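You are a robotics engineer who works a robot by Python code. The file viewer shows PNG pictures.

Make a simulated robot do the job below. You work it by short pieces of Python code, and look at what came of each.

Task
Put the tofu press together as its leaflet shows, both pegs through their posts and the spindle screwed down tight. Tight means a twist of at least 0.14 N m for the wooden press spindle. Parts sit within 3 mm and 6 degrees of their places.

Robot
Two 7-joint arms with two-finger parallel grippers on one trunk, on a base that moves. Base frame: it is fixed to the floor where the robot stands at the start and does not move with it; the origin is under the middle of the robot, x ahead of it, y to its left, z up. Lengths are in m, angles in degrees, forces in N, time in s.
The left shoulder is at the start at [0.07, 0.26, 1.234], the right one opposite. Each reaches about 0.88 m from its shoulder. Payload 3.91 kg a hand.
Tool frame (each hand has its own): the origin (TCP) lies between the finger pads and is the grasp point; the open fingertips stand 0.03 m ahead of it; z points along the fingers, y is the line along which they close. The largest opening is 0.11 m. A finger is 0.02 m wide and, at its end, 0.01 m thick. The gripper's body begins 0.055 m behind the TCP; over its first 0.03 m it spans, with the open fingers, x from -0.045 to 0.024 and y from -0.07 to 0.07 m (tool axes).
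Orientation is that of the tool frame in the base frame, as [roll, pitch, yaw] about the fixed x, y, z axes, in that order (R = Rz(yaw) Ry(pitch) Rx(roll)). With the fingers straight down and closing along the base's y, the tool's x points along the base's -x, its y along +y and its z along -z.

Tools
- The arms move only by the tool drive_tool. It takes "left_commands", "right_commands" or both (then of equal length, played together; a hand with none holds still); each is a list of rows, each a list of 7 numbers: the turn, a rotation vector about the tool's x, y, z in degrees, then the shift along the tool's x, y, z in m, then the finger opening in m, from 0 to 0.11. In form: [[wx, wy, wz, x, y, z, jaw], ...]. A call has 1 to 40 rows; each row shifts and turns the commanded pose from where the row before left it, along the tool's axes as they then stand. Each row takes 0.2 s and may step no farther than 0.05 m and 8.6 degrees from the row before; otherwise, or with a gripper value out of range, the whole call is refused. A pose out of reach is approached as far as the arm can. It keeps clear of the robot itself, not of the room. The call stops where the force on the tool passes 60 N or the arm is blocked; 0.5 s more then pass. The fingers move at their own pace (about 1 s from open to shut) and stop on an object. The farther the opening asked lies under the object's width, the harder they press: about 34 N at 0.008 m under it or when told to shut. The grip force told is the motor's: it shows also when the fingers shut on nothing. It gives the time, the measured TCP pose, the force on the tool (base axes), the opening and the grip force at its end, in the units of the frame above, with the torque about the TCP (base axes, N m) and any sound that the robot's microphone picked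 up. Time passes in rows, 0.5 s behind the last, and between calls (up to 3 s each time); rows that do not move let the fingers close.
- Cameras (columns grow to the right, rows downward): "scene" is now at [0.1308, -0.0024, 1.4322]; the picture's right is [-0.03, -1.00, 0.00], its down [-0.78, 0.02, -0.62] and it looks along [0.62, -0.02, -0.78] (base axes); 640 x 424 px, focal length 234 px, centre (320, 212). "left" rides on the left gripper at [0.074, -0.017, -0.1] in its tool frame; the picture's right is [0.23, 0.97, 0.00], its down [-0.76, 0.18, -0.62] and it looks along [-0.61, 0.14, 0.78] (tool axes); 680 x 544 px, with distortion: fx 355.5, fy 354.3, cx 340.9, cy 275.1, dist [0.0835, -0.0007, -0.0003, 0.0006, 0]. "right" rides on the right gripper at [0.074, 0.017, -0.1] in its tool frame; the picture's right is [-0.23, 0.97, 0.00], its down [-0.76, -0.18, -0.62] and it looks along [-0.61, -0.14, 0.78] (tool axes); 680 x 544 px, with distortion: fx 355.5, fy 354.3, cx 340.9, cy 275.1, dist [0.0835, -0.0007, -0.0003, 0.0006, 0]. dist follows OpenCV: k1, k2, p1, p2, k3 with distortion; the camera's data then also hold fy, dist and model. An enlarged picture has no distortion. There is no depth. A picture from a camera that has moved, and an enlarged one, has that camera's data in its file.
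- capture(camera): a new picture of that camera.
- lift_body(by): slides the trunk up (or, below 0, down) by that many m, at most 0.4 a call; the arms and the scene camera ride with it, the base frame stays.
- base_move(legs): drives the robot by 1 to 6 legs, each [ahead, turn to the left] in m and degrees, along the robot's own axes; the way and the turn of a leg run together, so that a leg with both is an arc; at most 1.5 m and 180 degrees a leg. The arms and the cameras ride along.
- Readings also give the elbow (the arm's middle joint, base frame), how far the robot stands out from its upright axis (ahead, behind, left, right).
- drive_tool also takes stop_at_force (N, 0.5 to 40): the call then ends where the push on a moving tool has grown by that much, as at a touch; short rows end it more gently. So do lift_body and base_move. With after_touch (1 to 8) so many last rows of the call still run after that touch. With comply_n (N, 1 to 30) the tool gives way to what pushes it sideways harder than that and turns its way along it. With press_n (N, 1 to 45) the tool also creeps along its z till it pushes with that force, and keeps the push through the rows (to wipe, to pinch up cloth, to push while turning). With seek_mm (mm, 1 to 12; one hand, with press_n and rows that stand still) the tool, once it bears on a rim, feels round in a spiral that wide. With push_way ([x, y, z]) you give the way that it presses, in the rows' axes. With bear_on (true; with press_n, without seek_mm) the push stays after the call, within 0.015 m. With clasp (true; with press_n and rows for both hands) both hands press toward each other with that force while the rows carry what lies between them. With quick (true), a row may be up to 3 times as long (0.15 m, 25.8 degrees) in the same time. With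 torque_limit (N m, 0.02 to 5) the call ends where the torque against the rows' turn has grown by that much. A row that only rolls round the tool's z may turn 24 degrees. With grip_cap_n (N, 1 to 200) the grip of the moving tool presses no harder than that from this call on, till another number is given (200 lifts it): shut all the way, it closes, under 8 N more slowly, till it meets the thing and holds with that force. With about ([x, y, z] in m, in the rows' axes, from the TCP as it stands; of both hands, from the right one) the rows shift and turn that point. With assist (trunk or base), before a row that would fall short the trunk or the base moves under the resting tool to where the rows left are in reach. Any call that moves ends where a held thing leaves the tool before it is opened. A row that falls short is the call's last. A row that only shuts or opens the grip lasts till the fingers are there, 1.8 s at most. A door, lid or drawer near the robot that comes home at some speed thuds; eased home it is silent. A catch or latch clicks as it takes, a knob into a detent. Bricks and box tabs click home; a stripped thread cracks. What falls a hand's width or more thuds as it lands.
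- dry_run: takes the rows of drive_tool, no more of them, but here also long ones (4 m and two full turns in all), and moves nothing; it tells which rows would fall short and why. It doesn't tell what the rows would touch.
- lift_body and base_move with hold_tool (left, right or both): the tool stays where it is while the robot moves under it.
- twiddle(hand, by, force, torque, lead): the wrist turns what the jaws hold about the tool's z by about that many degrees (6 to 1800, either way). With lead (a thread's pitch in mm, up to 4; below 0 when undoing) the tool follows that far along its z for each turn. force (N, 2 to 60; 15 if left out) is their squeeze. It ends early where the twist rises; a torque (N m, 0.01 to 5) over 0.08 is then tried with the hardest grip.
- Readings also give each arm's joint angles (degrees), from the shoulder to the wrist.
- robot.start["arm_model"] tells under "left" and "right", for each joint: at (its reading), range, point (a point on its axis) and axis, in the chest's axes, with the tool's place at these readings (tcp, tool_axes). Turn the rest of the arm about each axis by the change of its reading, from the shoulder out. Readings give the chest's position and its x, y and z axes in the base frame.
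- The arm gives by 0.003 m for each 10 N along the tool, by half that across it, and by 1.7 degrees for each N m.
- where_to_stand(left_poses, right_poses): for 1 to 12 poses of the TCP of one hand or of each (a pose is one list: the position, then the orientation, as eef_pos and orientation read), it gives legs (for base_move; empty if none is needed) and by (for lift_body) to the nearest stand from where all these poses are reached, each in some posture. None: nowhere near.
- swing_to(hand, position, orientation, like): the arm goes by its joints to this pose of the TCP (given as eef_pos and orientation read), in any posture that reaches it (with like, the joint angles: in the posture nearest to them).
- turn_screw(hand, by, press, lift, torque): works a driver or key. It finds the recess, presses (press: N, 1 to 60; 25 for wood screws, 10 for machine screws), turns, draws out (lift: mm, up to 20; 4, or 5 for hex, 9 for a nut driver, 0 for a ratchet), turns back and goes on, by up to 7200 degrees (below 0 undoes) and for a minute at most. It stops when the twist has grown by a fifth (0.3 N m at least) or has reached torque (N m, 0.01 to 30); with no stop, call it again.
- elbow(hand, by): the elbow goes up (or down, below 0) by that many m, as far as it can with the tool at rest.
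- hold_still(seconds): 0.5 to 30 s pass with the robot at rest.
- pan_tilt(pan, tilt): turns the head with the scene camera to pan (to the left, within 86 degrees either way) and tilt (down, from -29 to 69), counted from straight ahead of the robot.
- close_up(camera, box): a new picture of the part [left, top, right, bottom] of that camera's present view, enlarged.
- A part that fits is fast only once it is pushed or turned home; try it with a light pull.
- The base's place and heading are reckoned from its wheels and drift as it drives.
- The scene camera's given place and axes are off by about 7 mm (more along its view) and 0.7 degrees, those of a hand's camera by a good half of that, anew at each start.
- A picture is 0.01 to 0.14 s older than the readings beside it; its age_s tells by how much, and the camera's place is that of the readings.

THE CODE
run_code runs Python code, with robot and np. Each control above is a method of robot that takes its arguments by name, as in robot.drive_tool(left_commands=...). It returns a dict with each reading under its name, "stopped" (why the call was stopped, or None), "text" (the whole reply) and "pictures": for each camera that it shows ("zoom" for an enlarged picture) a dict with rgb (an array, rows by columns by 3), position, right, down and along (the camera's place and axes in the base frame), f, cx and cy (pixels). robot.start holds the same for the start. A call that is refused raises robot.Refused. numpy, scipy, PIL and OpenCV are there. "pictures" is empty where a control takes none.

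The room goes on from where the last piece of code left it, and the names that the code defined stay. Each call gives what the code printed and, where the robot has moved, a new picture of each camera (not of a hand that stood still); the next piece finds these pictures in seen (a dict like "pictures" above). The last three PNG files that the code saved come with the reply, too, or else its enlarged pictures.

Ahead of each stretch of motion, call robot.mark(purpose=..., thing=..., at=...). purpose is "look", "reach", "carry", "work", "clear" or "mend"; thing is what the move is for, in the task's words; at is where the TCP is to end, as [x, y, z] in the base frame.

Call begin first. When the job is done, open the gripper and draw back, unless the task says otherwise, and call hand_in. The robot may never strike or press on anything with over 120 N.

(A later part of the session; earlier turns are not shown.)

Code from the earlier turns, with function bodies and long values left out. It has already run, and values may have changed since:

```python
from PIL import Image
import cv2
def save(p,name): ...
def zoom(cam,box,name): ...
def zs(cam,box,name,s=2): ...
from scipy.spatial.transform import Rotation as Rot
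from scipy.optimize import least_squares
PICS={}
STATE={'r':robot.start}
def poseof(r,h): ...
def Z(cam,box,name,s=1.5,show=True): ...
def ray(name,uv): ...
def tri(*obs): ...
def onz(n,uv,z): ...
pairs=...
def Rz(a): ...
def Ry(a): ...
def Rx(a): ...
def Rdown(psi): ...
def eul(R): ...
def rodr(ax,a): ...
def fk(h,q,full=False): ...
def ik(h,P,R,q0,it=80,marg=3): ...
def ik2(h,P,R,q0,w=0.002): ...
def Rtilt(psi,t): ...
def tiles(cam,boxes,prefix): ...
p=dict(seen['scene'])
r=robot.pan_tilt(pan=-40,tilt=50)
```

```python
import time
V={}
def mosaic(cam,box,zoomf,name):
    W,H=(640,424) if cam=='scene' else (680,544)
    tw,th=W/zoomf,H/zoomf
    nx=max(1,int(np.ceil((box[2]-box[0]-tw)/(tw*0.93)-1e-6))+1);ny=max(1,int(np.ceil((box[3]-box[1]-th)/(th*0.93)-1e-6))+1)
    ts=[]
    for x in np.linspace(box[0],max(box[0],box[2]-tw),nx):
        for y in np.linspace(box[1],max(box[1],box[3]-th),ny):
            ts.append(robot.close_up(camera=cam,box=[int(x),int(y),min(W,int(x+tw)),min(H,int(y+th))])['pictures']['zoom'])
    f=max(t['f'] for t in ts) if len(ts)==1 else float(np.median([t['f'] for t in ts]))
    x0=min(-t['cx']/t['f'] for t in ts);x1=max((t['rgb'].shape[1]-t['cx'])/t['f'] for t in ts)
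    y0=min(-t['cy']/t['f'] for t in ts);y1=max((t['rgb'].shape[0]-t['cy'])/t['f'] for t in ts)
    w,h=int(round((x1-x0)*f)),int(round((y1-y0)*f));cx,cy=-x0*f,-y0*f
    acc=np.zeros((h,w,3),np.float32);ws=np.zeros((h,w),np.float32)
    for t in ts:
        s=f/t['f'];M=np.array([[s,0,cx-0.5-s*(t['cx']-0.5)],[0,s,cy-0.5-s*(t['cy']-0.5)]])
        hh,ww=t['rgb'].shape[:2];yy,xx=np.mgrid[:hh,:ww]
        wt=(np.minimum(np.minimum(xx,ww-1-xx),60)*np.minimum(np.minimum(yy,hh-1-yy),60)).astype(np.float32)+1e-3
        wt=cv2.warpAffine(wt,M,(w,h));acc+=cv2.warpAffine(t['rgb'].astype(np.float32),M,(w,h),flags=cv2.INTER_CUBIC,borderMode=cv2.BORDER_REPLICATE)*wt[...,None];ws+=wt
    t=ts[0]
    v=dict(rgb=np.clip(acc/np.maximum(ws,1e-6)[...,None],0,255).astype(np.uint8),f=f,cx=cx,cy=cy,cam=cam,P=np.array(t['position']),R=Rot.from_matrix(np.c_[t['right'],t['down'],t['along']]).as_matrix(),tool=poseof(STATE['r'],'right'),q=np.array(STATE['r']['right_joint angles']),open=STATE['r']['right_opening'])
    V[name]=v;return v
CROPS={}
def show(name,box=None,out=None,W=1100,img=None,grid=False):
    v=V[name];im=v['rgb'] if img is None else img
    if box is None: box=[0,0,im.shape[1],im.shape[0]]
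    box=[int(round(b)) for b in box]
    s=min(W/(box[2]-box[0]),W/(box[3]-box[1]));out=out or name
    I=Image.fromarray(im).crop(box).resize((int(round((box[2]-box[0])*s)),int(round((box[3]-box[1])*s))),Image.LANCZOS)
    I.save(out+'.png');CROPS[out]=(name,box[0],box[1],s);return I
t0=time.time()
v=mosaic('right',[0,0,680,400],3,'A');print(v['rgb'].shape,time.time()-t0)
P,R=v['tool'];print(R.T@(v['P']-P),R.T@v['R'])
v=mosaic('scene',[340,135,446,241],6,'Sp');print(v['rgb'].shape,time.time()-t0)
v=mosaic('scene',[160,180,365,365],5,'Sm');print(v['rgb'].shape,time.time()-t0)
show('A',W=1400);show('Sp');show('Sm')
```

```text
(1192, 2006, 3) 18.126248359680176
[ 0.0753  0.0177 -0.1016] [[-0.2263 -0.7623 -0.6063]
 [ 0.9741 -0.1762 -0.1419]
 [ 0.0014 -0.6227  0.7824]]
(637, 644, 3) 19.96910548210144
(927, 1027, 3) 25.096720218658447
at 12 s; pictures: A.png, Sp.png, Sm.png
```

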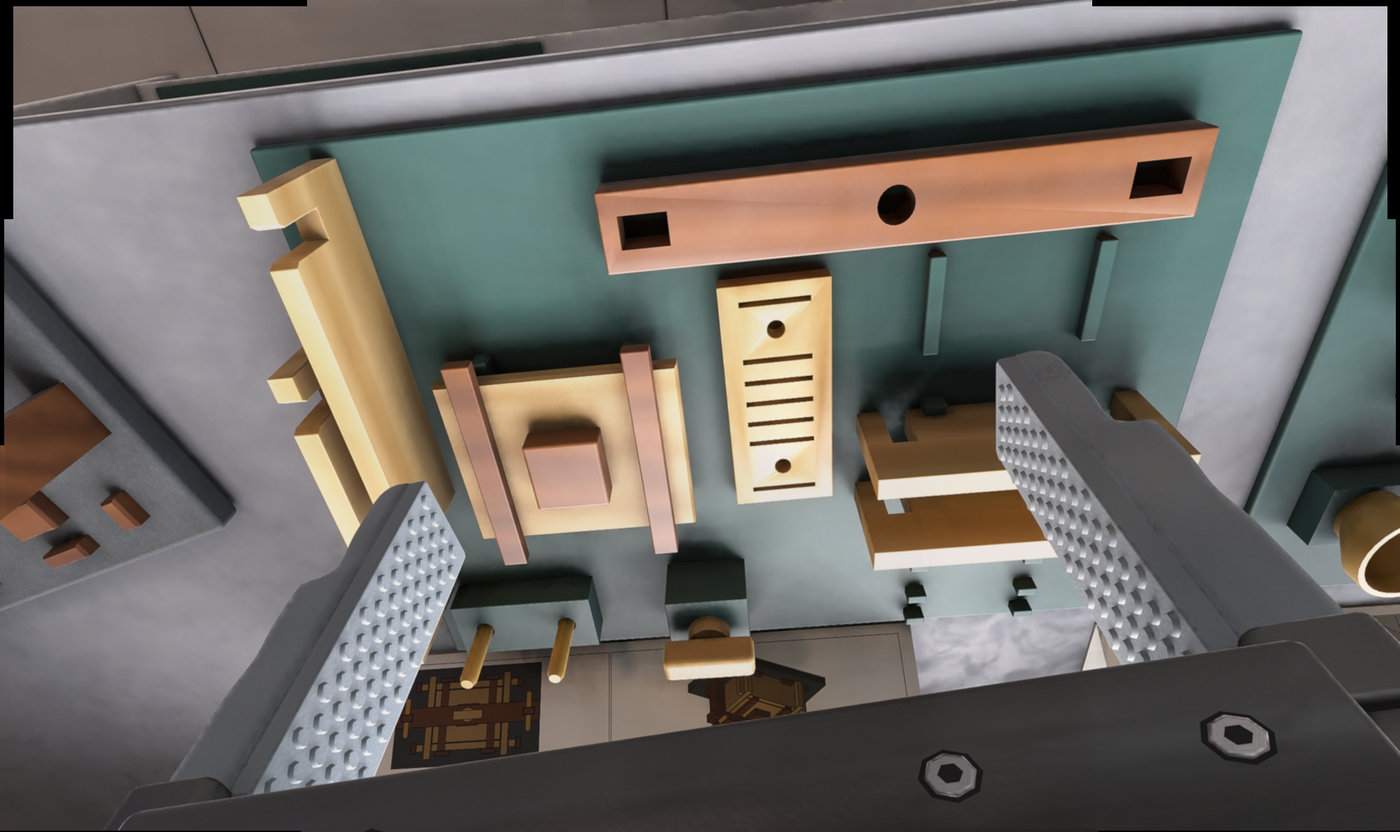

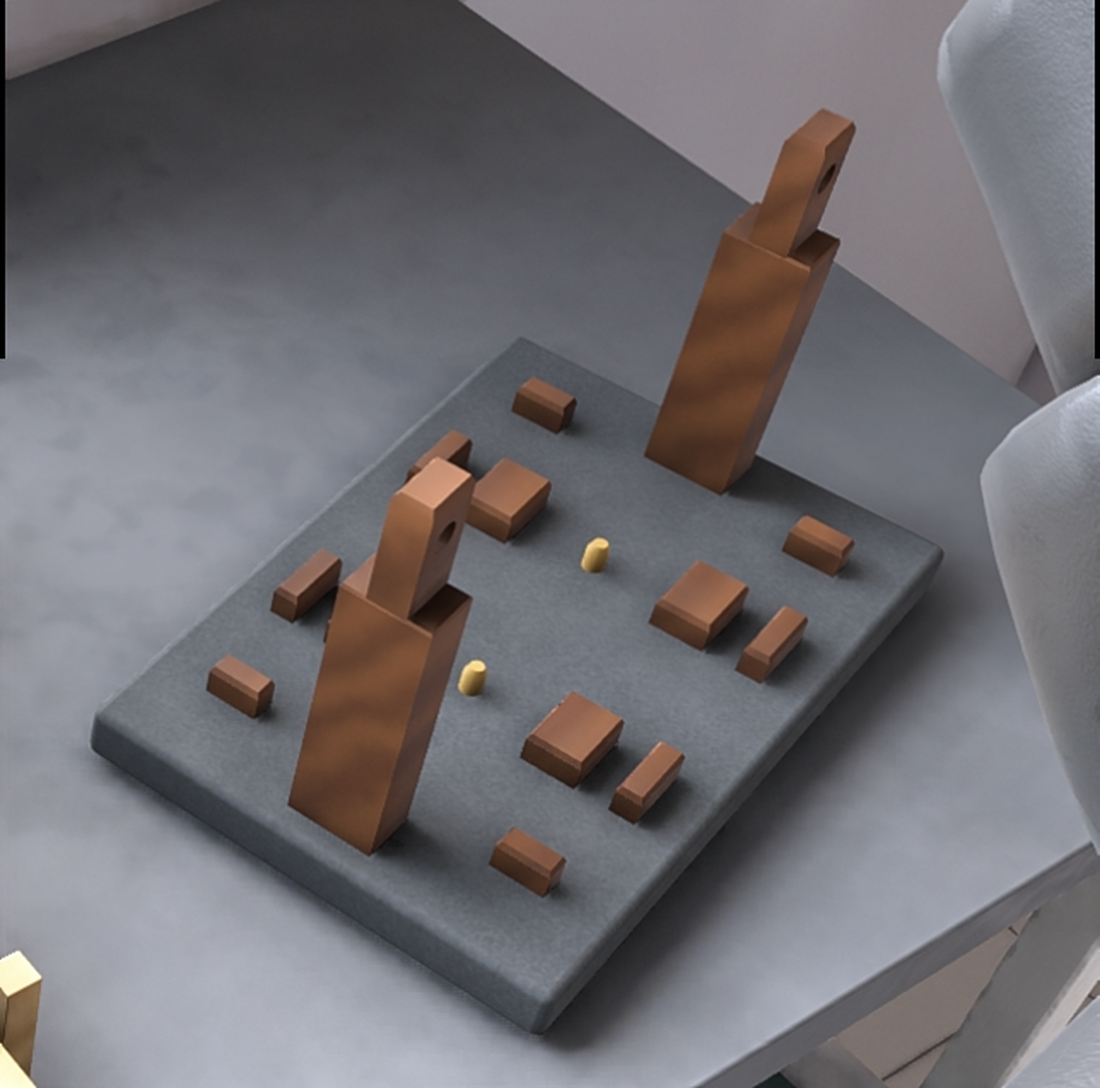

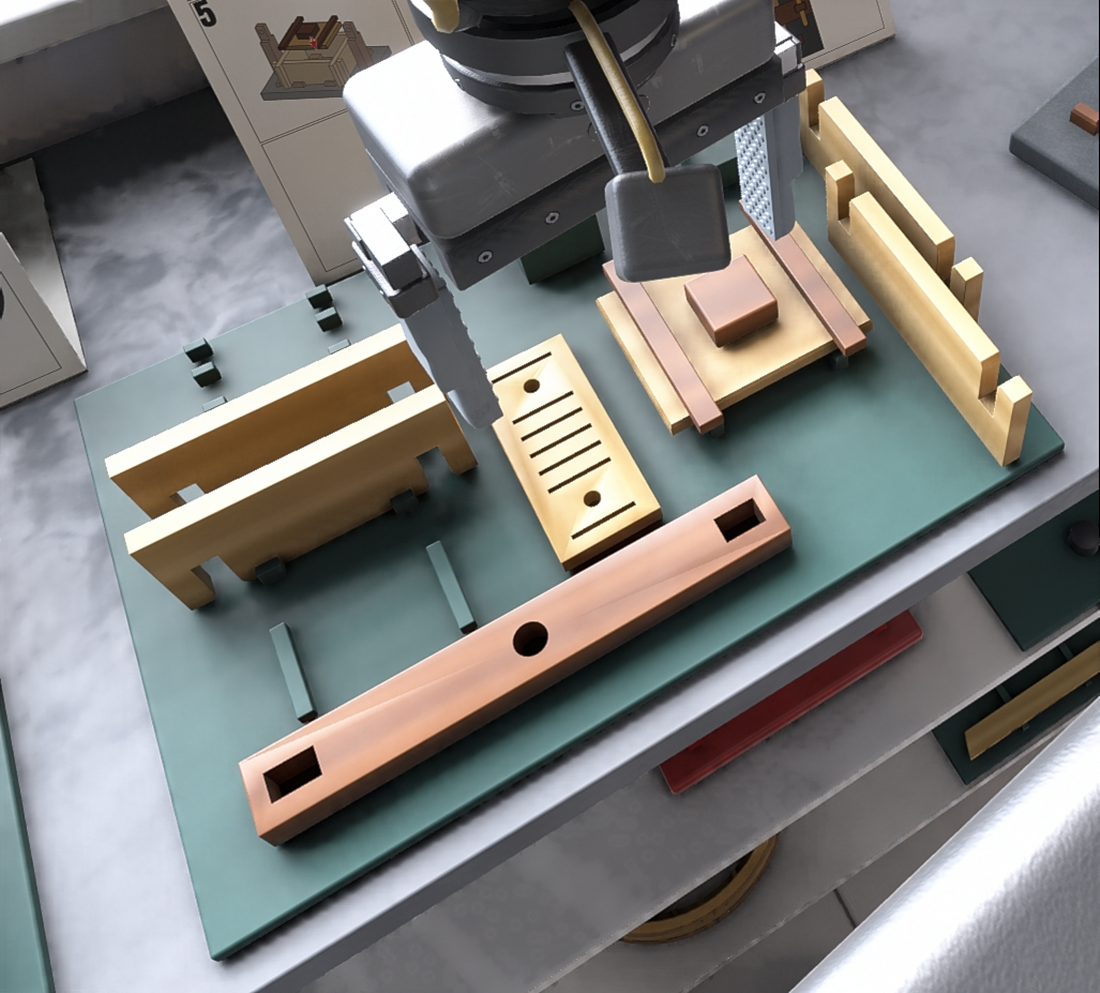

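```python
for n,g in [('r0a','r0'),('r0b','r0'),('l0a','l0'),('l0b','l0'),('s0a','s0'),('s0b','s0'),('s0c','s0'),('s0beam','s0')]+[(f'r0t{i}','r0') for i in range(9)]+[(f'l0t{i}','l0') for i in range(7)]:
    p=PICS[n];V[n]=dict(rgb=p['rgb'],f=p['f'],cx=p['cx'],cy=p['cy'],cam=p['cam'],P=np.array(p['position']),R=Rot.from_matrix(np.c_[p['right'],p['down'],p['along']]).as_matrix(),grp=g,ep=0,tool=p.get('tool'))
    CROPS[n]=(n,0,0,p['s'])
V['A']['grp']='A';V['Sp']['grp']='S';V['Sm']['grp']='S'
X={};SG={};X0={}
def par(k,v,s): X[k]=float(v);X0[k]=float(v);SG[k]=s
def obj(n,x,y,z,yaw,s=0.05):
    for k,v,ss in zip('xyzw',(x,y,z,yaw),(s,s,s,10)): par(n+'.'+k,v,ss)
obj('pr',.615,-.27,.815,23);obj('bd',.545,.211,.815,7.3);obj('bm',.44,.247,.825,7.3);obj('lid',.58,.1,.827,7.3)
obj('w1',.53,0,.873,7.3);obj('w2',.607,-.012,.873,7.3);obj('e1',.553,.332,.873,7.3);obj('e2',.597,.336,.873,7.3);obj('mat',.56,.2,.803,7.3)
obj('p1',.703,.085,.872,0);obj('p2',.71,.03,.872,0);obj('sp',.69,.18,.88,7.3)
for k,v in dict(bdL=.066,bdW=.028,pin=.04,bmL=.13,bmW=.02,post=.113,moL=.011,moW=.008,wL=.09,wT=.006,wH=.07,eL=.075,lidX=.048,lidY=.063,batX=.06,batO=.053,batI=.04,batZ=.008,blkX=.02,blkY=.02,blkZ=.016,matX=.16,matY=.22,poX=.016,poY=.011,poH=.1,teX=.007,teY=.01,teH=.14,ttX=.006,ttY=.009,hoZ=.125,pinH=.01).items(): par(k,v,0.02)
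def pose6(n,sp,sr):
    for i in range(3): par(f'{n}.t{i}',0,sp);par(f'{n}.r{i}',0,np.radians(sr))
pose6('m_scene',0.007,0.7);pose6('m_right',0.004,0.4);pose6('m_left',0.004,0.4)
for g in ['r0','l0','s0','A','S']: pose6('g_'+g,0.0006,0.06)
par('ep.x',0,.02);par('ep.y',0,.02);par('ep.w',0,2)
def rz(a):
    c,s=np.cos(np.radians(a)),np.sin(np.radians(a));return np.array([[c,-s,0],[s,c,0],[0,0,1]])
def rv(w):
    a=np.linalg.norm(w);return np.eye(3) if a<1e-12 else rodr(np.array(w)/a,a)
def get6(X,n): return np.array([X[f'{n}.t{i}'] for i in range(3)]),rv([X[f'{n}.r{i}'] for i in range(3)])
def campose(X,n):
    v=V[n];t,Rm=get6(X,'m_'+v['cam']);P=v['P']+v['R']@t;R=v['R']@Rm
    if 'g_'+v.get('grp','')+'.t0' in X:
        t,Rg=get6(X,'g_'+v['grp']);P=P+t;R=Rg@R
    if v.get('ep',1)==0:
        Re=rz(X['ep.w']);P=Re@P+[X['ep.x'],X['ep.y'],0];R=Re@R
    return P,R
def opose(X,o): return np.array([X[o+'.x'],X[o+'.y'],X[o+'.z']]),rz(X[o+'.w'])
_c={}
def ev(X,e):
    if e not in _c:_c[e]=compile(e,'e','eval')
    return np.array(eval(_c[e],{},X),float)
def wpt(X,o,e):
    P,R=opose(X,o);return P+R@ev(X,e)
def proj(n,Pw,cp=None):
    v=V[n];P,R=cp or campose(X,n);c=(np.array(Pw)-P)@R
    return np.stack([v['cx']+v['f']*c[...,0]/c[...,2],v['cy']+v['f']*c[...,1]/c[...,2]],-1)
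def uncrop(c,uv):
    n,x0,y0,s=CROPS[c];return n,np.array([x0+(uv[0]+.5)/s,y0+(uv[1]+.5)/s]),s
OBS=[]
def clk(c,o,d,sg=1.5):
    for e,uv in d.items():
        n,p,s=uncrop(c,uv);OBS.append((n,o,e,p,sg/s))
clk('A','bm',{'-bmW,-bmL,0':(595,194),'bmW,-bmL,0':(609,274),'-bmW,bmL,0':(1218,126),'bmW,bmL,0':(1194,216),'0,0,0':(896,205),'-moW,-post-moL,0':(618,215),'-moW,-post+moL,0':(667,211),'moW,-post+moL,0':(670,246),'moW,-post-moL,0':(623,250),'-moW,post-moL,0':(1136,162),'-moW,post+moL,0':(1192,156),'moW,post+moL,0':(1183,193),'moW,post-moL,0':(1129,198)})
clk('A','bd',{'-bdL,-bdW,0':(716,288),'-bdL,bdW,0':(831,277),'bdL,bdW,0':(832,495),'bdL,-bdW,0':(738,503),'-pin,0,0':(776,329),'pin,0,0':(783,465)})
clk('A','lid',{'-lidX,lidY,0':(678,367),'lidX,lidY,0':(695,522),'-lidX,-lidY,0':(433,391),'lidX,-lidY,0':(484,539),'-batX,batI,batZ':(620,352),'-batX,batO,batZ':(649,349),'batX,batO,batZ':(677,552),'batX,batI,batZ':(655,554),'-batX,-batO,batZ':(441,369),'-batX,-batI,batZ':(469,366),'batX,-batI,batZ':(526,563),'batX,-batO,batZ':(505,565),'-blkX,-blkY,blkZ':(523,449),'-blkX,blkY,blkZ':(599,442),'blkX,blkY,blkZ':(610,503),'blkX,-blkY,blkZ':(539,509)})
clk('A','w1',{'-wL,-wT,0':(237,197),'-wL,wT,0':(268,194),'-wL,wT,-wH':(334,158)})
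clk('A','w2',{'-wL,-wT,0':(267,380),'-wL,wT,0':(293,377)})
clk('A','e1',{'-wT,-eL,0':(875,481),'wT,-eL,0':(878,499)});clk('A','e2',{'-wT,-eL,0':(872,555),'wT,-eL,0':(875,570)})
clk('A','p2',{'0,0,0':(468,683)});clk('A','p1',{'0,0,0':(555,678)})
clk('A','mat',{'-matX,-matY,0':(251,151),'-matX,matY,0':(1301,32)},2.5)
clk('A','pr',{'-poX,post+poY,0':(63,382),'poX,post+poY,0':(110,432)})
clk('Sm','bm',{'bmW,bmL,0':(239,762),'-bmW,bmL,0':(259,836),'bmW,-bmL,0':(757,474),'-bmW,-bmL,0':(791,529),'0,0,0':(530,638),'moW,post+moL,0':(263,773),'moW,post-moL,0':(313,745),'-moW,post-moL,0':(322,775),'-moW,post+moL,0':(271,803),'moW,-post+moL,0':(714,519),'moW,-post-moL,0':(753,497),'-moW,-post-moL,0':(766,520),'-moW,-post+moL,0':(727,542)})
clk('Sm','bd',{'-bdL,bdW,0':(563,564),'-bdL,-bdW,0':(661,509),'bdL,-bdW,0':(560,334),'pin,0,0':(531,386),'-pin,0,0':(592,498)})
clk('Sm','e1',{'wT,eL,0':(124,536),'-wT,eL,0':(130,554),'-wT,-eL,0':(446,398)});clk('Sm','e2',{'wT,eL,0':(105,460),'-wT,eL,0':(110,476)})
clk('Sm','w1',{'-wL,wT,0':(1013,402),'-wL,-wT,0':(1032,393),'wL,wT,0':(825,167),'wL,-wT,0':(842,160),'-wL,wT,-wH':(1003,465),'-wL,-wT,-wH':(1019,457)})
clk('Sm','w2',{'-wL,wT,0':(966,277),'-wL,-wT,0':(983,269),'wL,-wT,0':(813,68)})
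clk('Sm','lid',{'lidX,lidY,0':(596,300),'-lidX,lidY,0':(671,424),'-batX,batO,batZ':(702,424),'-batX,batI,batZ':(723,413),'-batX,-batI,batZ':(846,348),'-batX,-batO,batZ':(866,338),'blkX,blkY,blkZ':(684,284),'-blkX,blkY,blkZ':(716,330),'-blkX,-blkY,blkZ':(777,301)})
clk('Sm','mat',{'-matX,matY,0':(213,957),'-matX,-matY,0':(1064,443),'matX,matY,0':(75,399)},2.5)
clk('Sp','pr',{'poX,post+poY,0':(289,804),'-poX,post+poY,0':(370,854),'-poX,post-poY,0':(406,818),'poX,post+poY,poH':(340,585),'-poX,post+poY,poH':(432,631),'-poX,post-poY,poH':(471,596),'poX,-post+poY,0':(645,454),'-poX,-post+poY,0':(722,493),'-poX,-post-poY,0':(751,466),'poX,-post+poY,poH':(723,233),'-poX,-post+poY,poH':(808,267),'-poX,-post-poY,poH':(839,239),'-teX,post,hoZ':(447,531),'-teX,-post,hoZ':(827,178),'0,pin,pinH':(476,665),'0,-pin,pinH':(599,543),'ttX,post-ttY,teH':(437,458),'-ttX,post-ttY,teH':(471,475),'ttX,-post-ttY,teH':(823,109),'-ttX,-post-ttY,teH':(853,122),'-teX,post+teY,poH':(408,618),'teX,post+teY,poH':(366,597),'-teX,-post+teY,poH':(787,257),'teX,-post+teY,poH':(749,241)})
clk('r0a','pr',{'-poX,post-poY,0':(715,351),'-poX,post+poY,0':(774,318),'poX,post+poY,0':(832,385),'-poX,post-poY,poH':(719,595),'-poX,post+poY,poH':(793,559),'poX,post+poY,poH':(860,628),'-poX,-post-poY,0':(189,662),'-poX,-post+poY,0':(236,630),'poX,-post+poY,0':(301,678),'-teX,post,hoZ':(780,676),'0,pin,pinH':(582,499),'0,-pin,pinH':(396,602)})
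clk('r0b','bm',{'-bmW,-bmL,0':(889,164),'bmW,-bmL,0':(880,260),'-moW,-post-moL,0':(919,182),'-moW,-post+moL,0':(995,157),'moW,-post+moL,0':(988,200),'moW,-post-moL,0':(913,224)})
clk('r0b','w1',{'-wL,-wT,0':(529,291),'-wL,wT,0':(569,279),'-wL,wT,-wH':(492,208),'-wL,-wT,-wH':(460,217)})
clk('s0a','bd',{'pin,0,0':(846,332),'-pin,0,0':(840,556),'bdL,bdW,0':(756,284),'bdL,-bdW,0':(939,261),'-bdL,-bdW,0':(942,614),'-bdL,bdW,0':(737,644)})
clk('l0b','bd',{'pin,0,0':(203,332),'-pin,0,0':(209,15),'bdL,-bdW,0':(114,403),'bdL,bdW,0':(290,419)})
for o in ('e1','e2'):
    for k,e in dict(FL='wT,eL,0',NL='-wT,eL,0',FR='wT,-eL,0',NR='-wT,-eL,0').items():
        for c,uv in pairs[o+'_'+k]: clk(c,o,{e:uv})
for k,(o,e) in {'mat_FL':('mat','matX,matY,0'),'w1_FL':('w1','wL,wT,0'),'w1_FR':('w1','wL,-wT,0'),'w2_FL':('w2','wL,wT,0'),'w2_FR':('w2','wL,-wT,0'),'peg2':('p2','0,0,0'),'lidbatL_FL':('lid','batX,batO,batZ'),'lidbatR_FR':('lid','batX,-batO,batZ'),'lidblk_FL':('lid','blkX,blkY,blkZ'),'lidblk_FR':('lid','blkX,-blkY,blkZ')}.items():
    for c,uv in pairs[k]: clk(c,o,{e:uv})
clk('s0b','p1',{'0,0,0':(461,70)})
clk('s0beam','bm',{'bmW,bmL,0':(82,317),'-bmW,bmL,0':(60,415),'bmW,-bmL,0':(897,206),'-bmW,-bmL,0':(903,298),'0,0,0':(493,307),'moW,post+moL,0':(102,342),'moW,post-moL,0':(174,331),'-moW,post-moL,0':(166,372),'-moW,post+moL,0':(93,382),'moW,-post+moL,0':(806,245),'moW,-post-moL,0':(873,235),'-moW,-post-moL,0':(875,273),'-moW,-post+moL,0':(807,282)})
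EDG=[];EXTRA=[]
def resid(X,views=None):
    cp={};op={};out=[]
    def C(n):
        if n not in cp: cp[n]=campose(X,n)
        return cp[n]
    def Wp(o,e):
        if o not in op: op[o]=opose(X,o)
        return op[o][0]+op[o][1]@ev(X,e)
    for n,o,e,p,s in OBS:
        if views is None or n in views: out.append((proj(n,Wp(o,e),C(n))-p)/s)
    for n,o,e1,e2,pts,s in EDG:
        if views is None or n in views:
            a=proj(n,Wp(o,e1),C(n));b=proj(n,Wp(o,e2),C(n));d=(b-a)/np.linalg.norm(b-a);out.append((pts-a)@np.array([-d[1],d[0]])/s)
    for f in EXTRA: out.append(np.atleast_1d(f(X)))
    return np.concatenate(out)
SD={}
def solve(keys=None,views=None,nf=25):
    keys=keys or list(X);sg=np.array([SG[k] for k in keys]);x0=np.array([X0[k] for k in keys])
    def f(z):
        Y=dict(X);Y.update(zip(keys,x0+z*sg));r=resid(Y,views)
        r=np.sign(r)*np.sqrt(8*(np.sqrt(1+r*r/4)-1))
        return np.r_[r,z]
    s=least_squares(f,(np.array([X[k] for k in keys])-x0)/sg,method='trf',x_scale='jac',max_nfev=nf,ftol=1e-5,diff_step=None)
    X.update(zip(keys,map(float,x0+s.x*sg)));SD.update(zip(keys,np.sqrt(np.diag(np.linalg.inv(s.jac.T@s.jac)))*sg))
    print('rms',np.sqrt(np.mean(resid(X,views)**2)).round(2),'nfev',s.nfev)
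def rep(*pre):
    o=[]
    for k in X:
        if any((k.startswith(p) if p!='dims' else '.' not in k) for p in pre):
            m=1 if k.endswith('.w') else 57.3 if '.r' in k else 1000
            o.append(f'{k}={X[k]*m:.2f}±{SD.get(k,0)*m:.2f}')
    print(' '.join(o))
t0=time.time();solve();print(time.time()-t0)
for p in ['m_','ep','g_A','pr.','bd.','bm.','lid.','w1','w2','e1','e2','mat.','p1','p2','dims']: rep(p)
```

```text
rms 0.67 nfev 12
7.389230728149414
m_scene.t0=-4.15±2.11 m_scene.r0=0.02±0.10 m_scene.t1=2.23±2.50 m_scene.r1=-0.35±0.17 m_scene.t2=4.25±2.77 m_scene.r2=0.05±0.19 m_right.t0=-1.88±2.10 m_right.r0=0.30±0.13 m_right.t1=-1.27±2.37 m_right.r1=-0.47±0.18 m_right.t2=0.58±2.54 m_right.r2=0.02±0.19 m_left.t0=0.75±2.69 m_left.r0=-0.28±0.26 m_left.t1=1.56±3.13 m_left.r1=0.05±0.22 m_left.t2=-2.09±2.80 m_left.r2=-0.22±0.20
ep.x=2.58±1.31 ep.y=-0.36±2.17 ep.w=0.14±0.08
g_A.t0=-0.03±0.58 g_A.r0=0.01±0.06 g_A.t1=-0.04±0.59 g_A.r1=0.01±0.06 g_A.t2=-0.07±0.49 g_A.r2=-0.00±0.06
pr.x=608.49±4.18 pr.y=-271.99±4.96 pr.z=822.47±4.43 pr.w=22.84±0.25
bd.x=547.22±3.25 bd.y=215.90±2.25 bd.z=815.41±4.47 bd.w=8.06±0.27
bm.x=445.36±2.58 bm.y=258.28±2.04 bm.z=824.37±4.41 bm.w=7.33±0.25
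lid.x=579.82±3.48 lid.y=102.70±2.60 lid.z=828.48±4.42 lid.w=7.32±0.27
w1.x=528.90±3.20 w1.y=8.34±2.96 w1.z=874.64±4.05 w1.w=7.55±0.27
w2.x=605.14±3.73 w2.y=-5.18±3.19 w2.z=875.07±4.09 w2.w=7.30±0.30
e1.x=555.43±3.25 e1.y=337.79±2.39 e1.z=873.67±4.05 e1.w=7.27±0.27
e2.x=600.26±3.58 e2.y=343.45±2.51 e2.z=873.84±4.06 e2.w=7.32±0.27
mat.x=565.11±3.61 mat.y=212.26±2.37 mat.z=805.23±4.93 mat.w=7.33±0.26
p1.x=702.61±5.07 p1.y=90.11±2.98 p1.z=877.14±4.76 p1.w=0.00±10.00
p2.x=709.70±4.48 p2.y=36.31±3.22 p2.z=876.94±4.12 p2.w=0.00±10.00
bdL=63.86±0.58 bdW=28.13±0.29 pin=40.09±0.38 bmL=134.41±1.16 bmW=17.51±0.22 post=114.57±0.98 moL=11.32±0.14 moW=7.30±0.13 wL=91.14±0.79 wT=5.76±0.09 wH=69.23±0.99 eL=76.31±0.66 lidX=47.84±0.57 lidY=63.64±0.65 batX=62.07±0.57 batO=51.94±0.48 batI=38.30±0.47 batZ=8.93±0.74 blkX=19.02±0.29 blkY=19.67±0.25 blkZ=17.35±0.79 matX=159.51±1.59 matY=229.51±2.26 poX=15.67±0.18 poY=10.89±0.17 poH=102.16±0.92 teX=7.18±0.21 teY=10.08±0.42 teH=144.12±1.38 ttX=5.48±0.25 ttY=10.40±0.81 hoZ=129.10±1.17 pinH=10.19±0.43
at 12 s; pictures: none, as the robot has not moved
```

```python
TC=np.array([0.074,0.017,-0.1]);RC=Rot.from_matrix(np.array([[-0.2272,-0.7611,-0.6076],[0.9738,-0.1776,-0.1418],[0,-0.6239,0.7815]])).as_matrix()
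def boxedges(lo,hi):
    c=[np.array([x,y,z]) for x in (lo[0],hi[0]) for y in (lo[1],hi[1]) for z in (lo[2],hi[2])]
    return [(c[i],c[j]) for i in range(8) for j in range(i+1,8) if bin(i^j).count('1')==1]
def over(name,segs,box=None,out=None,W=1100,pts=[]):
    out=out or name+'_o';I=np.array(show(name,box,out,W));n,x0,y0,s=CROPS[out]
    for sg in segs:
        a,b=[(proj(name,p)-[x0,y0])*s-0.5 for p in sg[:2]]
        if max(abs(a).max(),abs(b).max())<2e4: cv2.line(I,tuple(int(t) for t in a*16),tuple(int(t) for t in b*16),sg[2] if len(sg)>2 else (0,255,0),1,cv2.LINE_AA,4)
    for p in pts:
        a=(np.array(p)-[x0,y0])*s-0.5;cv2.circle(I,tuple(int(t) for t in a*16),24,(255,0,0),-1,cv2.LINE_AA,4)
    Image.fromarray(I).save(out+'.png')
P,R=V['A']['tool']
segs=[(P+R@(TC+RC@a),P+R@(TC+RC@b)) for a,b in boxedges([-.021,-.021,-.023],[.021,.021,0])]
segs+=[(P+R@a,P+R@b,(255,0,0)) for a,b in boxedges([-.045,-.07,-.085],[.024,.07,-.055])+boxedges([-.01,.055,-.0],[.01,.065,.03])+boxedges([-.01,-.065,-.0],[.01,-.055,.03])]
over('Sm',segs,[280,0,800,440])
segs=[(P+R@a,P+R@b,(255,0,0)) for a,b in boxedges([-.01,.055,-.0],[.01,.065,.03])+boxedges([-.01,-.065,-.0],[.01,-.055,.03])]
over('A',segs,[200,640,760,1190],'fl',900);over('A',segs,[1380,460,1980,1000],'fr',900)
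```

```text
at 12 s; pictures: Sm_o.png, fl.png, fr.png
```

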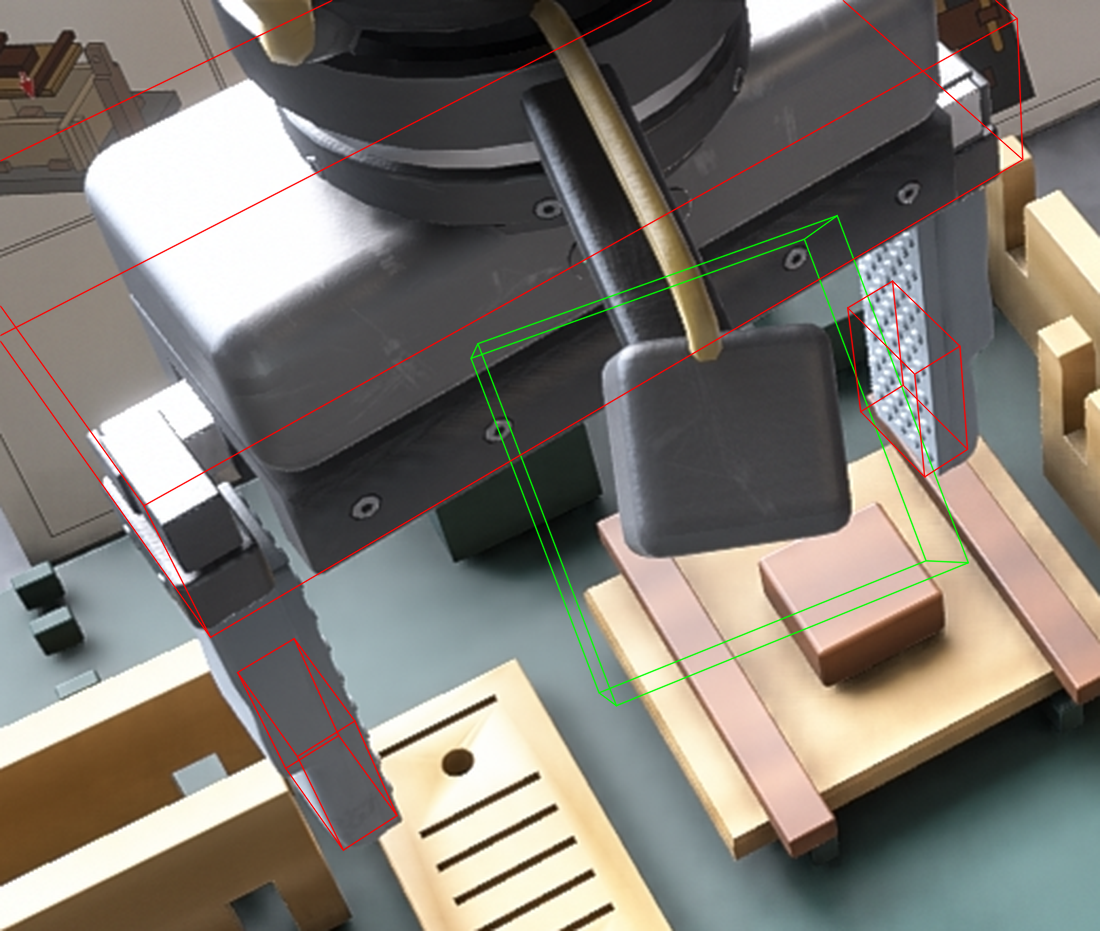

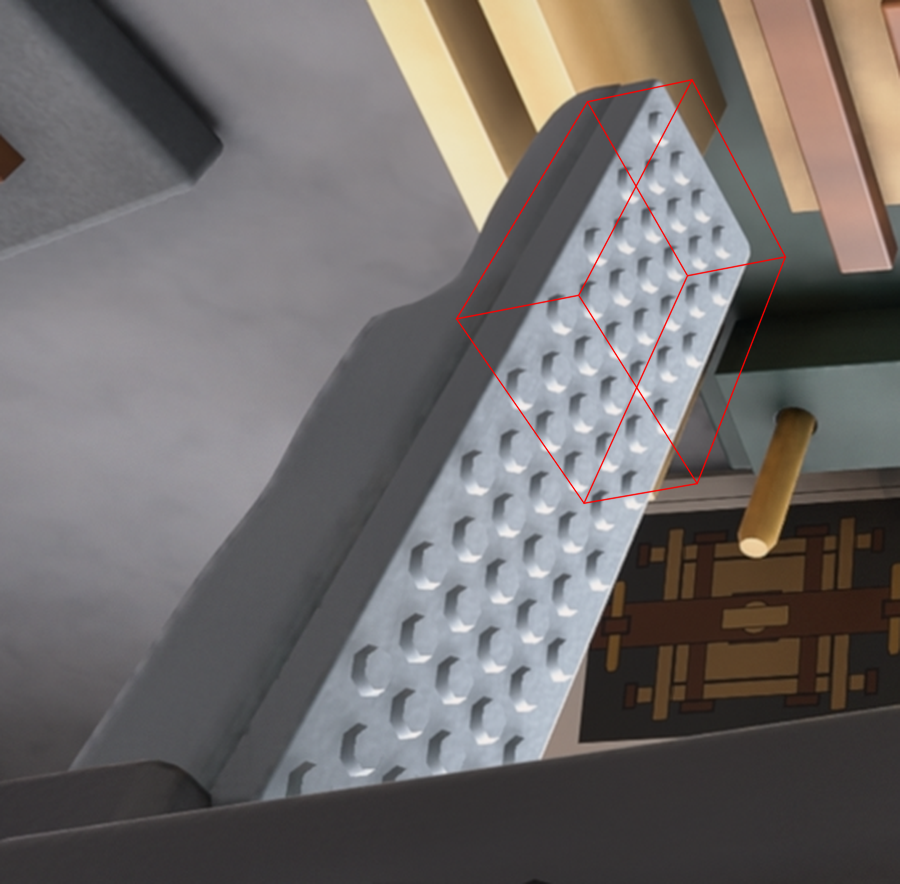

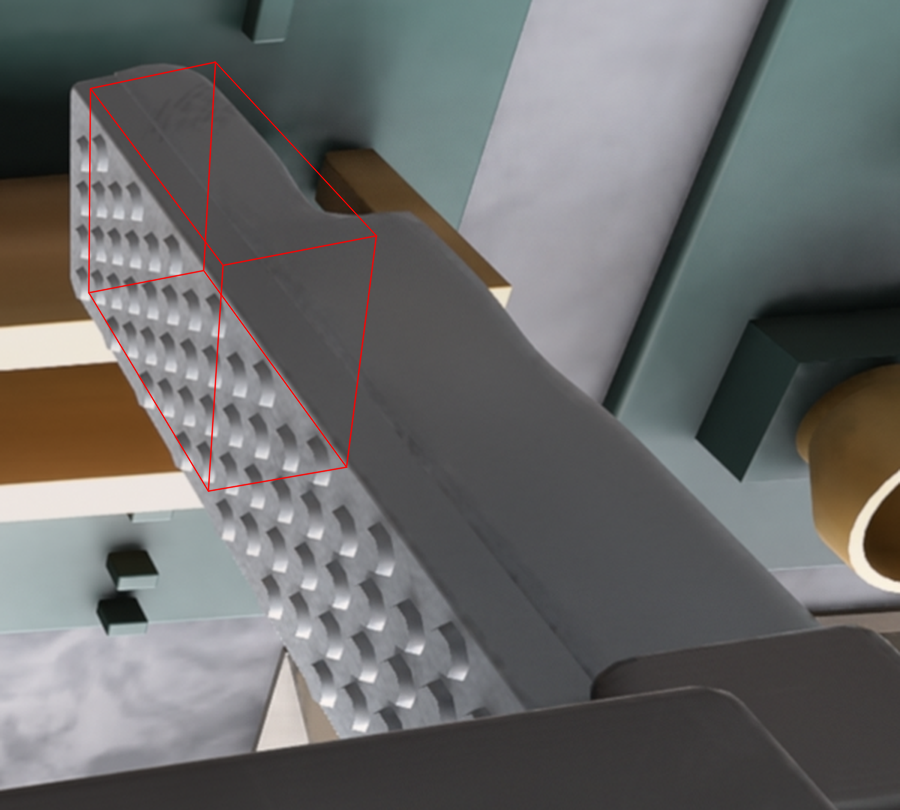

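```python
from scipy.spatial.transform import Slerp
from scipy.ndimage import gaussian_filter1d
LOG=[]
def cur(): return poseof(STATE['r'],'right')
def plan(wps,jaw,vmax=0.04,wmax=8.0,start=None,blend=0.8,ramp=2.0,jaw0=None):
    P0,R_0=start or cur();Ps=[P0]+[np.array(w[0],float) for w in wps];Rs=[R_0]+[w[1] for w in wps]
    L=[0]
    for i in range(len(wps)):
        vm=wps[i][2] if len(wps[i])>2 else vmax
        L.append(L[-1]+max(np.linalg.norm(Ps[i+1]-Ps[i])/vm,np.degrees(Rot.from_matrix(Rs[i].T@Rs[i+1]).magnitude())/wmax,1e-3))
    L=np.array(L);T=L[-1];n=max(1,int(np.ceil(T+ramp*min(1,T/2))))
    tt=np.linspace(0,n,2001);rp=max(1e-3,min(ramp,n/2));vel=np.minimum(1,np.minimum(tt,n-tt)/rp);ss=np.cumsum(vel);ss=(ss-ss[0])/(ss[-1]-ss[0])*T
    sk=np.interp(np.arange(n+1),tt,ss);Ps=np.array(Ps);sl=Slerp(L,Rot.from_matrix(Rs))
    def pos(s):
        h=min(blend,s,T-s);u=np.linspace(s-h,s+h,9);return np.array([np.interp(u,L,Ps[:,k]).mean() for k in range(3)])
    pp=[pos(s) for s in sk];rr=[sl(min(max(s,0),T)).as_matrix() for s in sk]
    rows=[]
    for i in range(n):
        rows.append([float(t) for t in np.r_[Rot.from_matrix(rr[i].T@rr[i+1]).as_rotvec(degrees=True),rr[i].T@(pp[i+1]-pp[i]),jaw(i,n,pp[i+1]) if callable(jaw) else jaw]])
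    return rows
def brief(r):
    print('t',r['time'],'stop:',r['stopped'],'P',r['right_eef_pos'],'O',r['right_orientation'],'F',r['right_ft_force'],'T',r['right_wrist_torque'],'open',r['right_opening'],'grip',r['right_finger_force'],'q',r['right_joint angles'],'chest',r['chest position'])
    for l in r['text'].split('\n'):
        if not l.startswith(('time','left_','right_','trunk travel','robot x','stands','chest','head pan')): print('  |',l)
def drive(rows,**kw):
    r=robot.drive_tool(right_commands=rows,**kw);STATE['r']=r;LOG.append({k:v for k,v in r.items() if k!='pictures'});brief(r);return r
def go(wps,jaw,hold=0,pk={},**kw):
    rows=plan(wps,jaw,**pk);rows+=[[0]*6+[rows[-1][6]]]*hold
    print(len(rows),'rows; target',np.round(wps[-1][0],4),eul(wps[-1][1]).round(2));return drive(rows,**kw)
def dry(wps,jaw=0.05,pk={}):
    rows=plan(wps,jaw,**pk);t=robot.dry_run(right_commands=rows)['text'];print(len(rows),t);return t
tgt=wpt(X,'bd','-0.010,0,0.100');Rt=Rdown(X['bd.w']-180)
wps=[((cur()[0]+tgt)/2+[0,0,0.01],Rdown(-78.5)),(tgt,Rt)]
dry(wps)
```

```text
26 every row is in reach
at 12 s; pictures: scene
```

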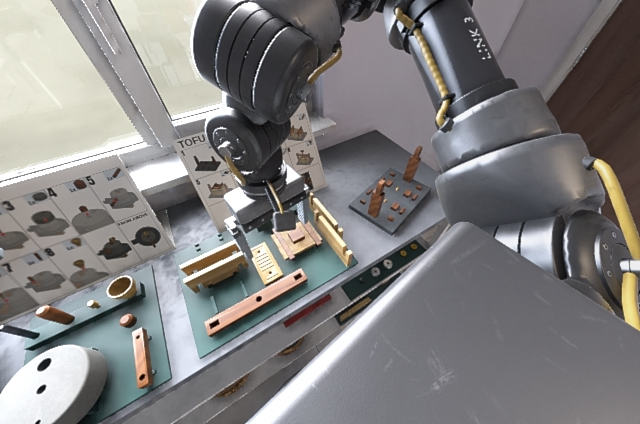

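```python
robot.mark(purpose='reach',thing='slotted drain board',at=[float(t) for t in wpt(X,'bd','-0.010,0,0.022')])
r=go(wps,0.074)
v=mosaic('right',[0,0,680,400],3,'B');v['grp']='B'
P,R=v['tool'];print(R.T@(v['P']-P),Rot.from_matrix(R.T@v['R']@RC.T).as_rotvec(degrees=True))
for n in ['A','r0a']:
    v=V[n];P,R=v['tool'];print(R.T@(v['P']-P),Rot.from_matrix(R.T@v['R']@RC.T).as_rotvec(degrees=True))
show('B',W=1400)
```

```text
26 rows; target [0.5373 0.2145 0.9154] [180.     0.     8.06]
t 17.5 stop: None P [0.5372, 0.2137, 0.9153] O [179.9, 0.1, 8.2] F [-0.4, 0.8, -0.1] T [0.01, 0.01, 0.02] open 0.074 grip 0.0 q [96.6, 17.9, -112.0, 110.3, -69.2, -0.8, 8.0] chest [0.0576, 0.2189, 1.2357]
  | right joints allow a turn about the tool's z of: [160.0, -190.0]
[ 0.0719  0.0169 -0.1011] [ 0.0108 -0.0044  0.0305]
[ 0.0753  0.0177 -0.1016] [ 0.0563  0.1013 -0.0563]
[ 0.0735  0.0189 -0.1001] [0.0112 0.1478 0.0941]
at 17 s; pictures: scene, right, B.png
```

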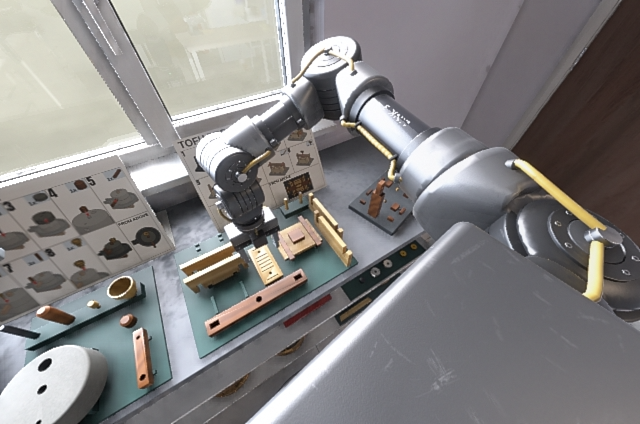

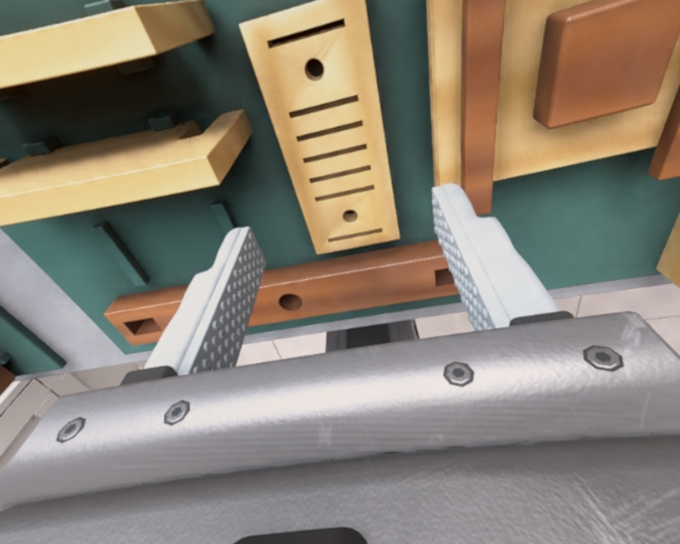

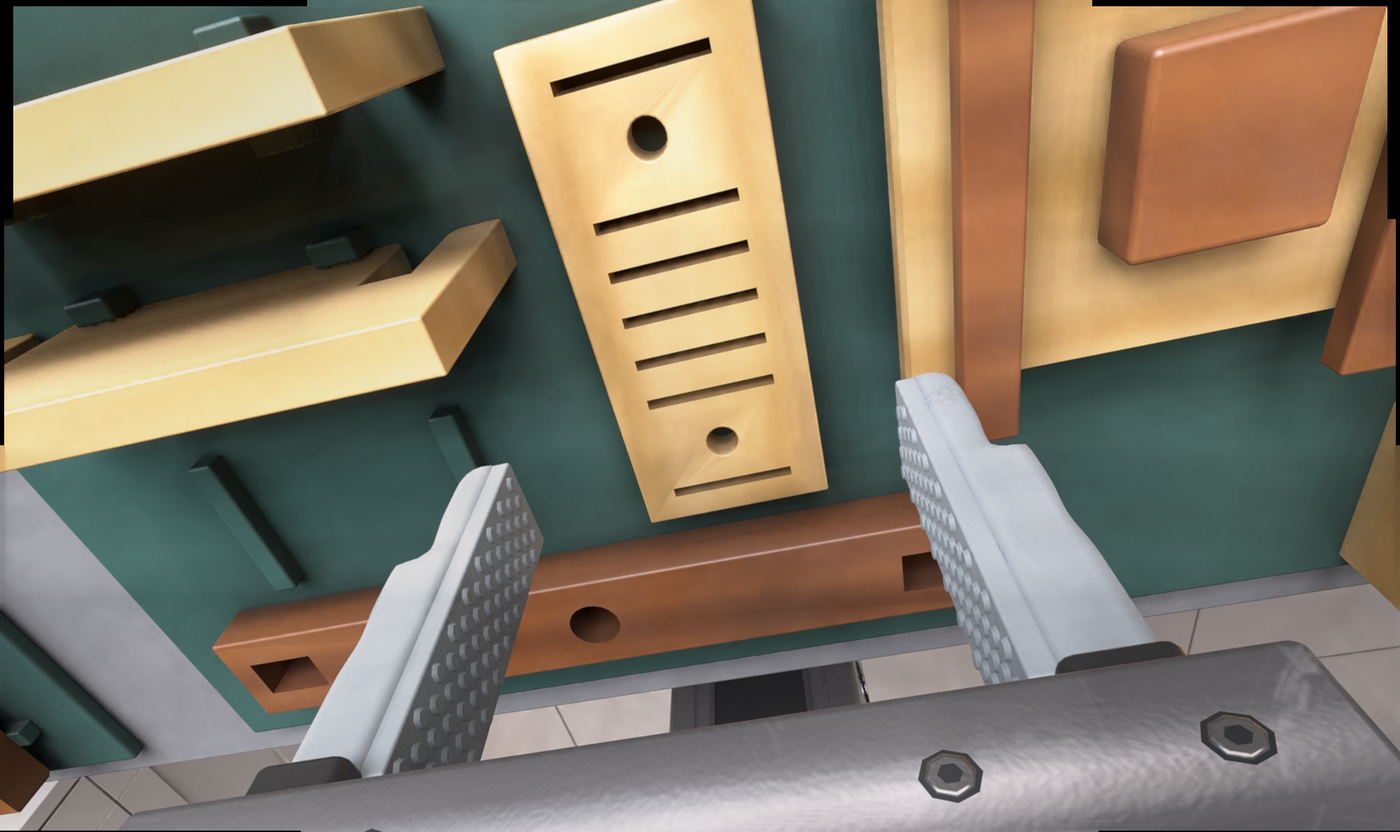

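```python
pose6('g_B',0.0006,0.06)
for i in range(3): par(f'tc.{i}',0,0.0004)
par('fW',0.0095,0.001);par('fZ',0.03,0.0005);par('fY',0.0005,0.001)
def mount(X):
    t,Rm=get6(X,'m_right');return TC+np.array([X[f'tc.{i}'] for i in range(3)])+RC@t,RC@Rm
def toolpose(X,n):
    P,R=campose(X,n);t,Rm=mount(X);Rt=R@Rm.T;return P-Rt@t,Rt
def opose(X,o):
    if o.startswith('T:'): return toolpose(X,o[2:])
    if '@' in o:
        h,n=o.split('@');P,R=toolpose(X,n);t,Rh=get6(X,h);P0,R_0=HELD[h];return P+R@(P0+t),R@Rh@R_0
    return np.array([X[o+'.x'],X[o+'.y'],X[o+'.z']]),rz(X[o+'.w'])
HELD={}
clk('fl','T:A',{'fW,-.0549-fY,fZ':(659,81),'-fW,-.0549-fY,fZ':(751,251)},3)
clk('fr','T:A',{'fW,.0549+fY,fZ':(72,84),'-fW,.0549+fY,fZ':(71,280)},3)
clk('B','T:B',{'fW,-.037-fY,fZ':(508,464),'-fW,-.037-fY,fZ':(544,541),'fW,.037+fY,fZ':(895,381),'-fW,.037+fY,fZ':(901,471)})
clk('B','bd',{'bdL,bdW,0':(494,51),'-bdL,bdW,0':(651,523),'-bdL,-bdW,0':(828,489),'pin,0,0':(647,138),'-pin,0,0':(722,441)})
clk('B','e1',{'wT,-eL,0':(422,317),'-wT,-eL,0':(447,375),'wT,-eL,-wH':(499,219),'-wT,-eL,-wH':(516,266)})
clk('B','e2',{'wT,-eL,0':(288,26),'-wT,-eL,0':(325,115),'wT,-eL,-wH':(422,6),'-wT,-eL,-wH':(445,68)})
clk('B','bm',{'bmW,bmL,0':(213,649),'-bmW,bmL,0':(267,714),'0,0,0':(595,624),'moW,post+moL,0':(250,666),'moW,post-moL,0':(310,656),'-moW,post-moL,0':(330,683),'-moW,post+moL,0':(272,693),'moW,-post+moL,0':(902,557),'-moW,-post+moL,0':(904,591)})
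clk('B','lid',{'-batX,batI,batZ':(1018,436),'-batX,-batI,batZ':(1339,375),'-blkX,blkY,blkZ':(1133,266),'-blkX,-blkY,blkZ':(1328,224)},2.5)
solve()
for p in ['m_r','tc','g_A','g_B','pr.','bd.','bm.','lid.','w1','w2','e1','e2','mat.','p1','p2','dims']: rep(p)
P,R=toolpose(X,'B');print(P,eul(R));print('board in tool',R.T@(wpt(X,'bd','0,0,0')-P))
```

```text
rms 0.66 nfev 9
m_right.t0=0.69±0.46 m_right.r0=0.30±0.09 m_right.t1=-1.46±0.58 m_right.r1=-0.51±0.10 m_right.t2=-1.43±1.02 m_right.r2=0.03±0.09
tc.0=-0.20±0.37 tc.1=0.15±0.32 tc.2=-0.02±0.40
g_A.t0=-0.05±0.54 g_A.r0=-0.00±0.05 g_A.t1=-0.27±0.51 g_A.r1=0.01±0.05 g_A.t2=-0.19±0.44 g_A.r2=-0.02±0.05
g_B.t0=0.22±0.58 g_B.r0=0.00±0.06 g_B.t1=0.12±0.53 g_B.r1=0.01±0.06 g_B.t2=0.20±0.51 g_B.r2=0.01±0.05
pr.x=604.43±1.24 pr.y=-266.14±1.45 pr.z=827.22±1.50 pr.w=22.80±0.13
bd.x=543.88±0.54 bd.y=217.34±0.52 bd.z=820.49±1.28 bd.w=7.96±0.16
bm.x=443.22±0.52 bm.y=259.54±0.56 bm.z=828.81±1.26 bm.w=7.28±0.13
lid.x=576.25±0.61 lid.y=105.20±0.58 lid.z=833.17±1.43 lid.w=7.28±0.17
w1.x=525.78±0.66 w1.y=11.69±0.70 w1.z=878.80±1.24 w1.w=7.51±0.17
w2.x=601.36±0.88 w2.y=-1.74±0.85 w2.z=879.27±1.39 w2.w=7.26±0.21
e1.x=551.85±0.65 e1.y=337.90±0.74 e1.z=878.50±1.18 e1.w=7.24±0.17
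e2.x=596.26±0.72 e2.y=343.55±0.79 e2.z=878.67±1.22 e2.w=7.30±0.18
mat.x=561.49±1.14 mat.y=213.74±0.77 mat.z=810.64±2.17 mat.w=7.29±0.16
p1.x=698.13±2.78 p1.y=92.64±0.85 p1.z=881.27±2.83 p1.w=0.00±10.00
p2.x=705.01±1.24 p2.y=39.31±0.92 p2.z=881.14±1.53 p2.w=0.00±10.00
bdL=63.28±0.25 bdW=27.82±0.16 pin=39.78±0.19 bmL=133.24±0.45 bmW=17.32±0.16 post=113.56±0.37 moL=11.28±0.10 moW=7.20±0.11 wL=90.33±0.34 wT=5.75±0.06 wH=68.35±0.57 eL=75.52±0.27 lidX=47.40±0.42 lidY=63.06±0.41 batX=61.47±0.28 batO=51.47±0.25 batI=37.93±0.29 batZ=8.73±0.73 blkX=18.86±0.22 blkY=19.38±0.17 blkZ=17.32±0.75 matX=157.87±0.86 matY=227.17±1.24 poX=15.52±0.13 poY=10.79±0.14 poH=101.22±0.46 teX=7.11±0.20 teY=10.00±0.41 teH=142.82±0.83 ttX=5.43±0.24 ttY=10.27±0.79 hoZ=127.91±0.60 pinH=10.09±0.42 fW=9.66±0.13 fZ=30.03±0.49 fY=0.78±0.33
[0.5355 0.2138 0.9166] [179.9144   0.1108   8.1814]
board in tool [ 0.009  -0.0024  0.0961]
at 17 s; pictures: none, as the robot has not moved
```

```python
tgt=wpt(X,'bd','-0.010,0,0.0222');Rt=Rdown(X['bd.w']-180)
rows=plan([(tgt+[0,0,0.04],Rt,0.025),(tgt,Rt,0.015)],0.074,start=toolpose(X,'B'))
rows+=[[0]*6+[0.074],[0]*6+[0.045]]
r=drive(rows)
def view(name,box=[0,0,680,400],z=3,W=1400,sh=True,grp=None):
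    v=mosaic('right',box,z,name);v['grp']=grp or name
    if not grp: pose6('g_'+name,0.0007,0.07)
    P,R=v['tool'];print('cam-tcp (world)',v['P']-P-R@TC,Rot.from_matrix(v['R']@RC.T@R.T).as_rotvec(degrees=True))
    if sh: show(name,W=W)
view('C',[110,0,600,400],W=1100)
```

```text
t 19.6 stop: None P [0.5347, 0.2148, 0.8425] O [-179.9, -0.1, 7.9] F [1.0, -0.1, 0.2] T [-0.03, 0.04, -0.02] open 0.0551 grip 33.3 q [88.0, 16.4, -115.2, 104.1, -65.2, -8.1, 3.6] chest [0.0574, 0.2191, 1.2357]
  | right joints allow a turn about the tool's z of: [170.0, -180.0]
cam-tcp (world) [-0.0009  0.0009  0.0007] [ 0.0905 -0.0211 -0.0098]
at 20 s; pictures: scene, right, C.png
```

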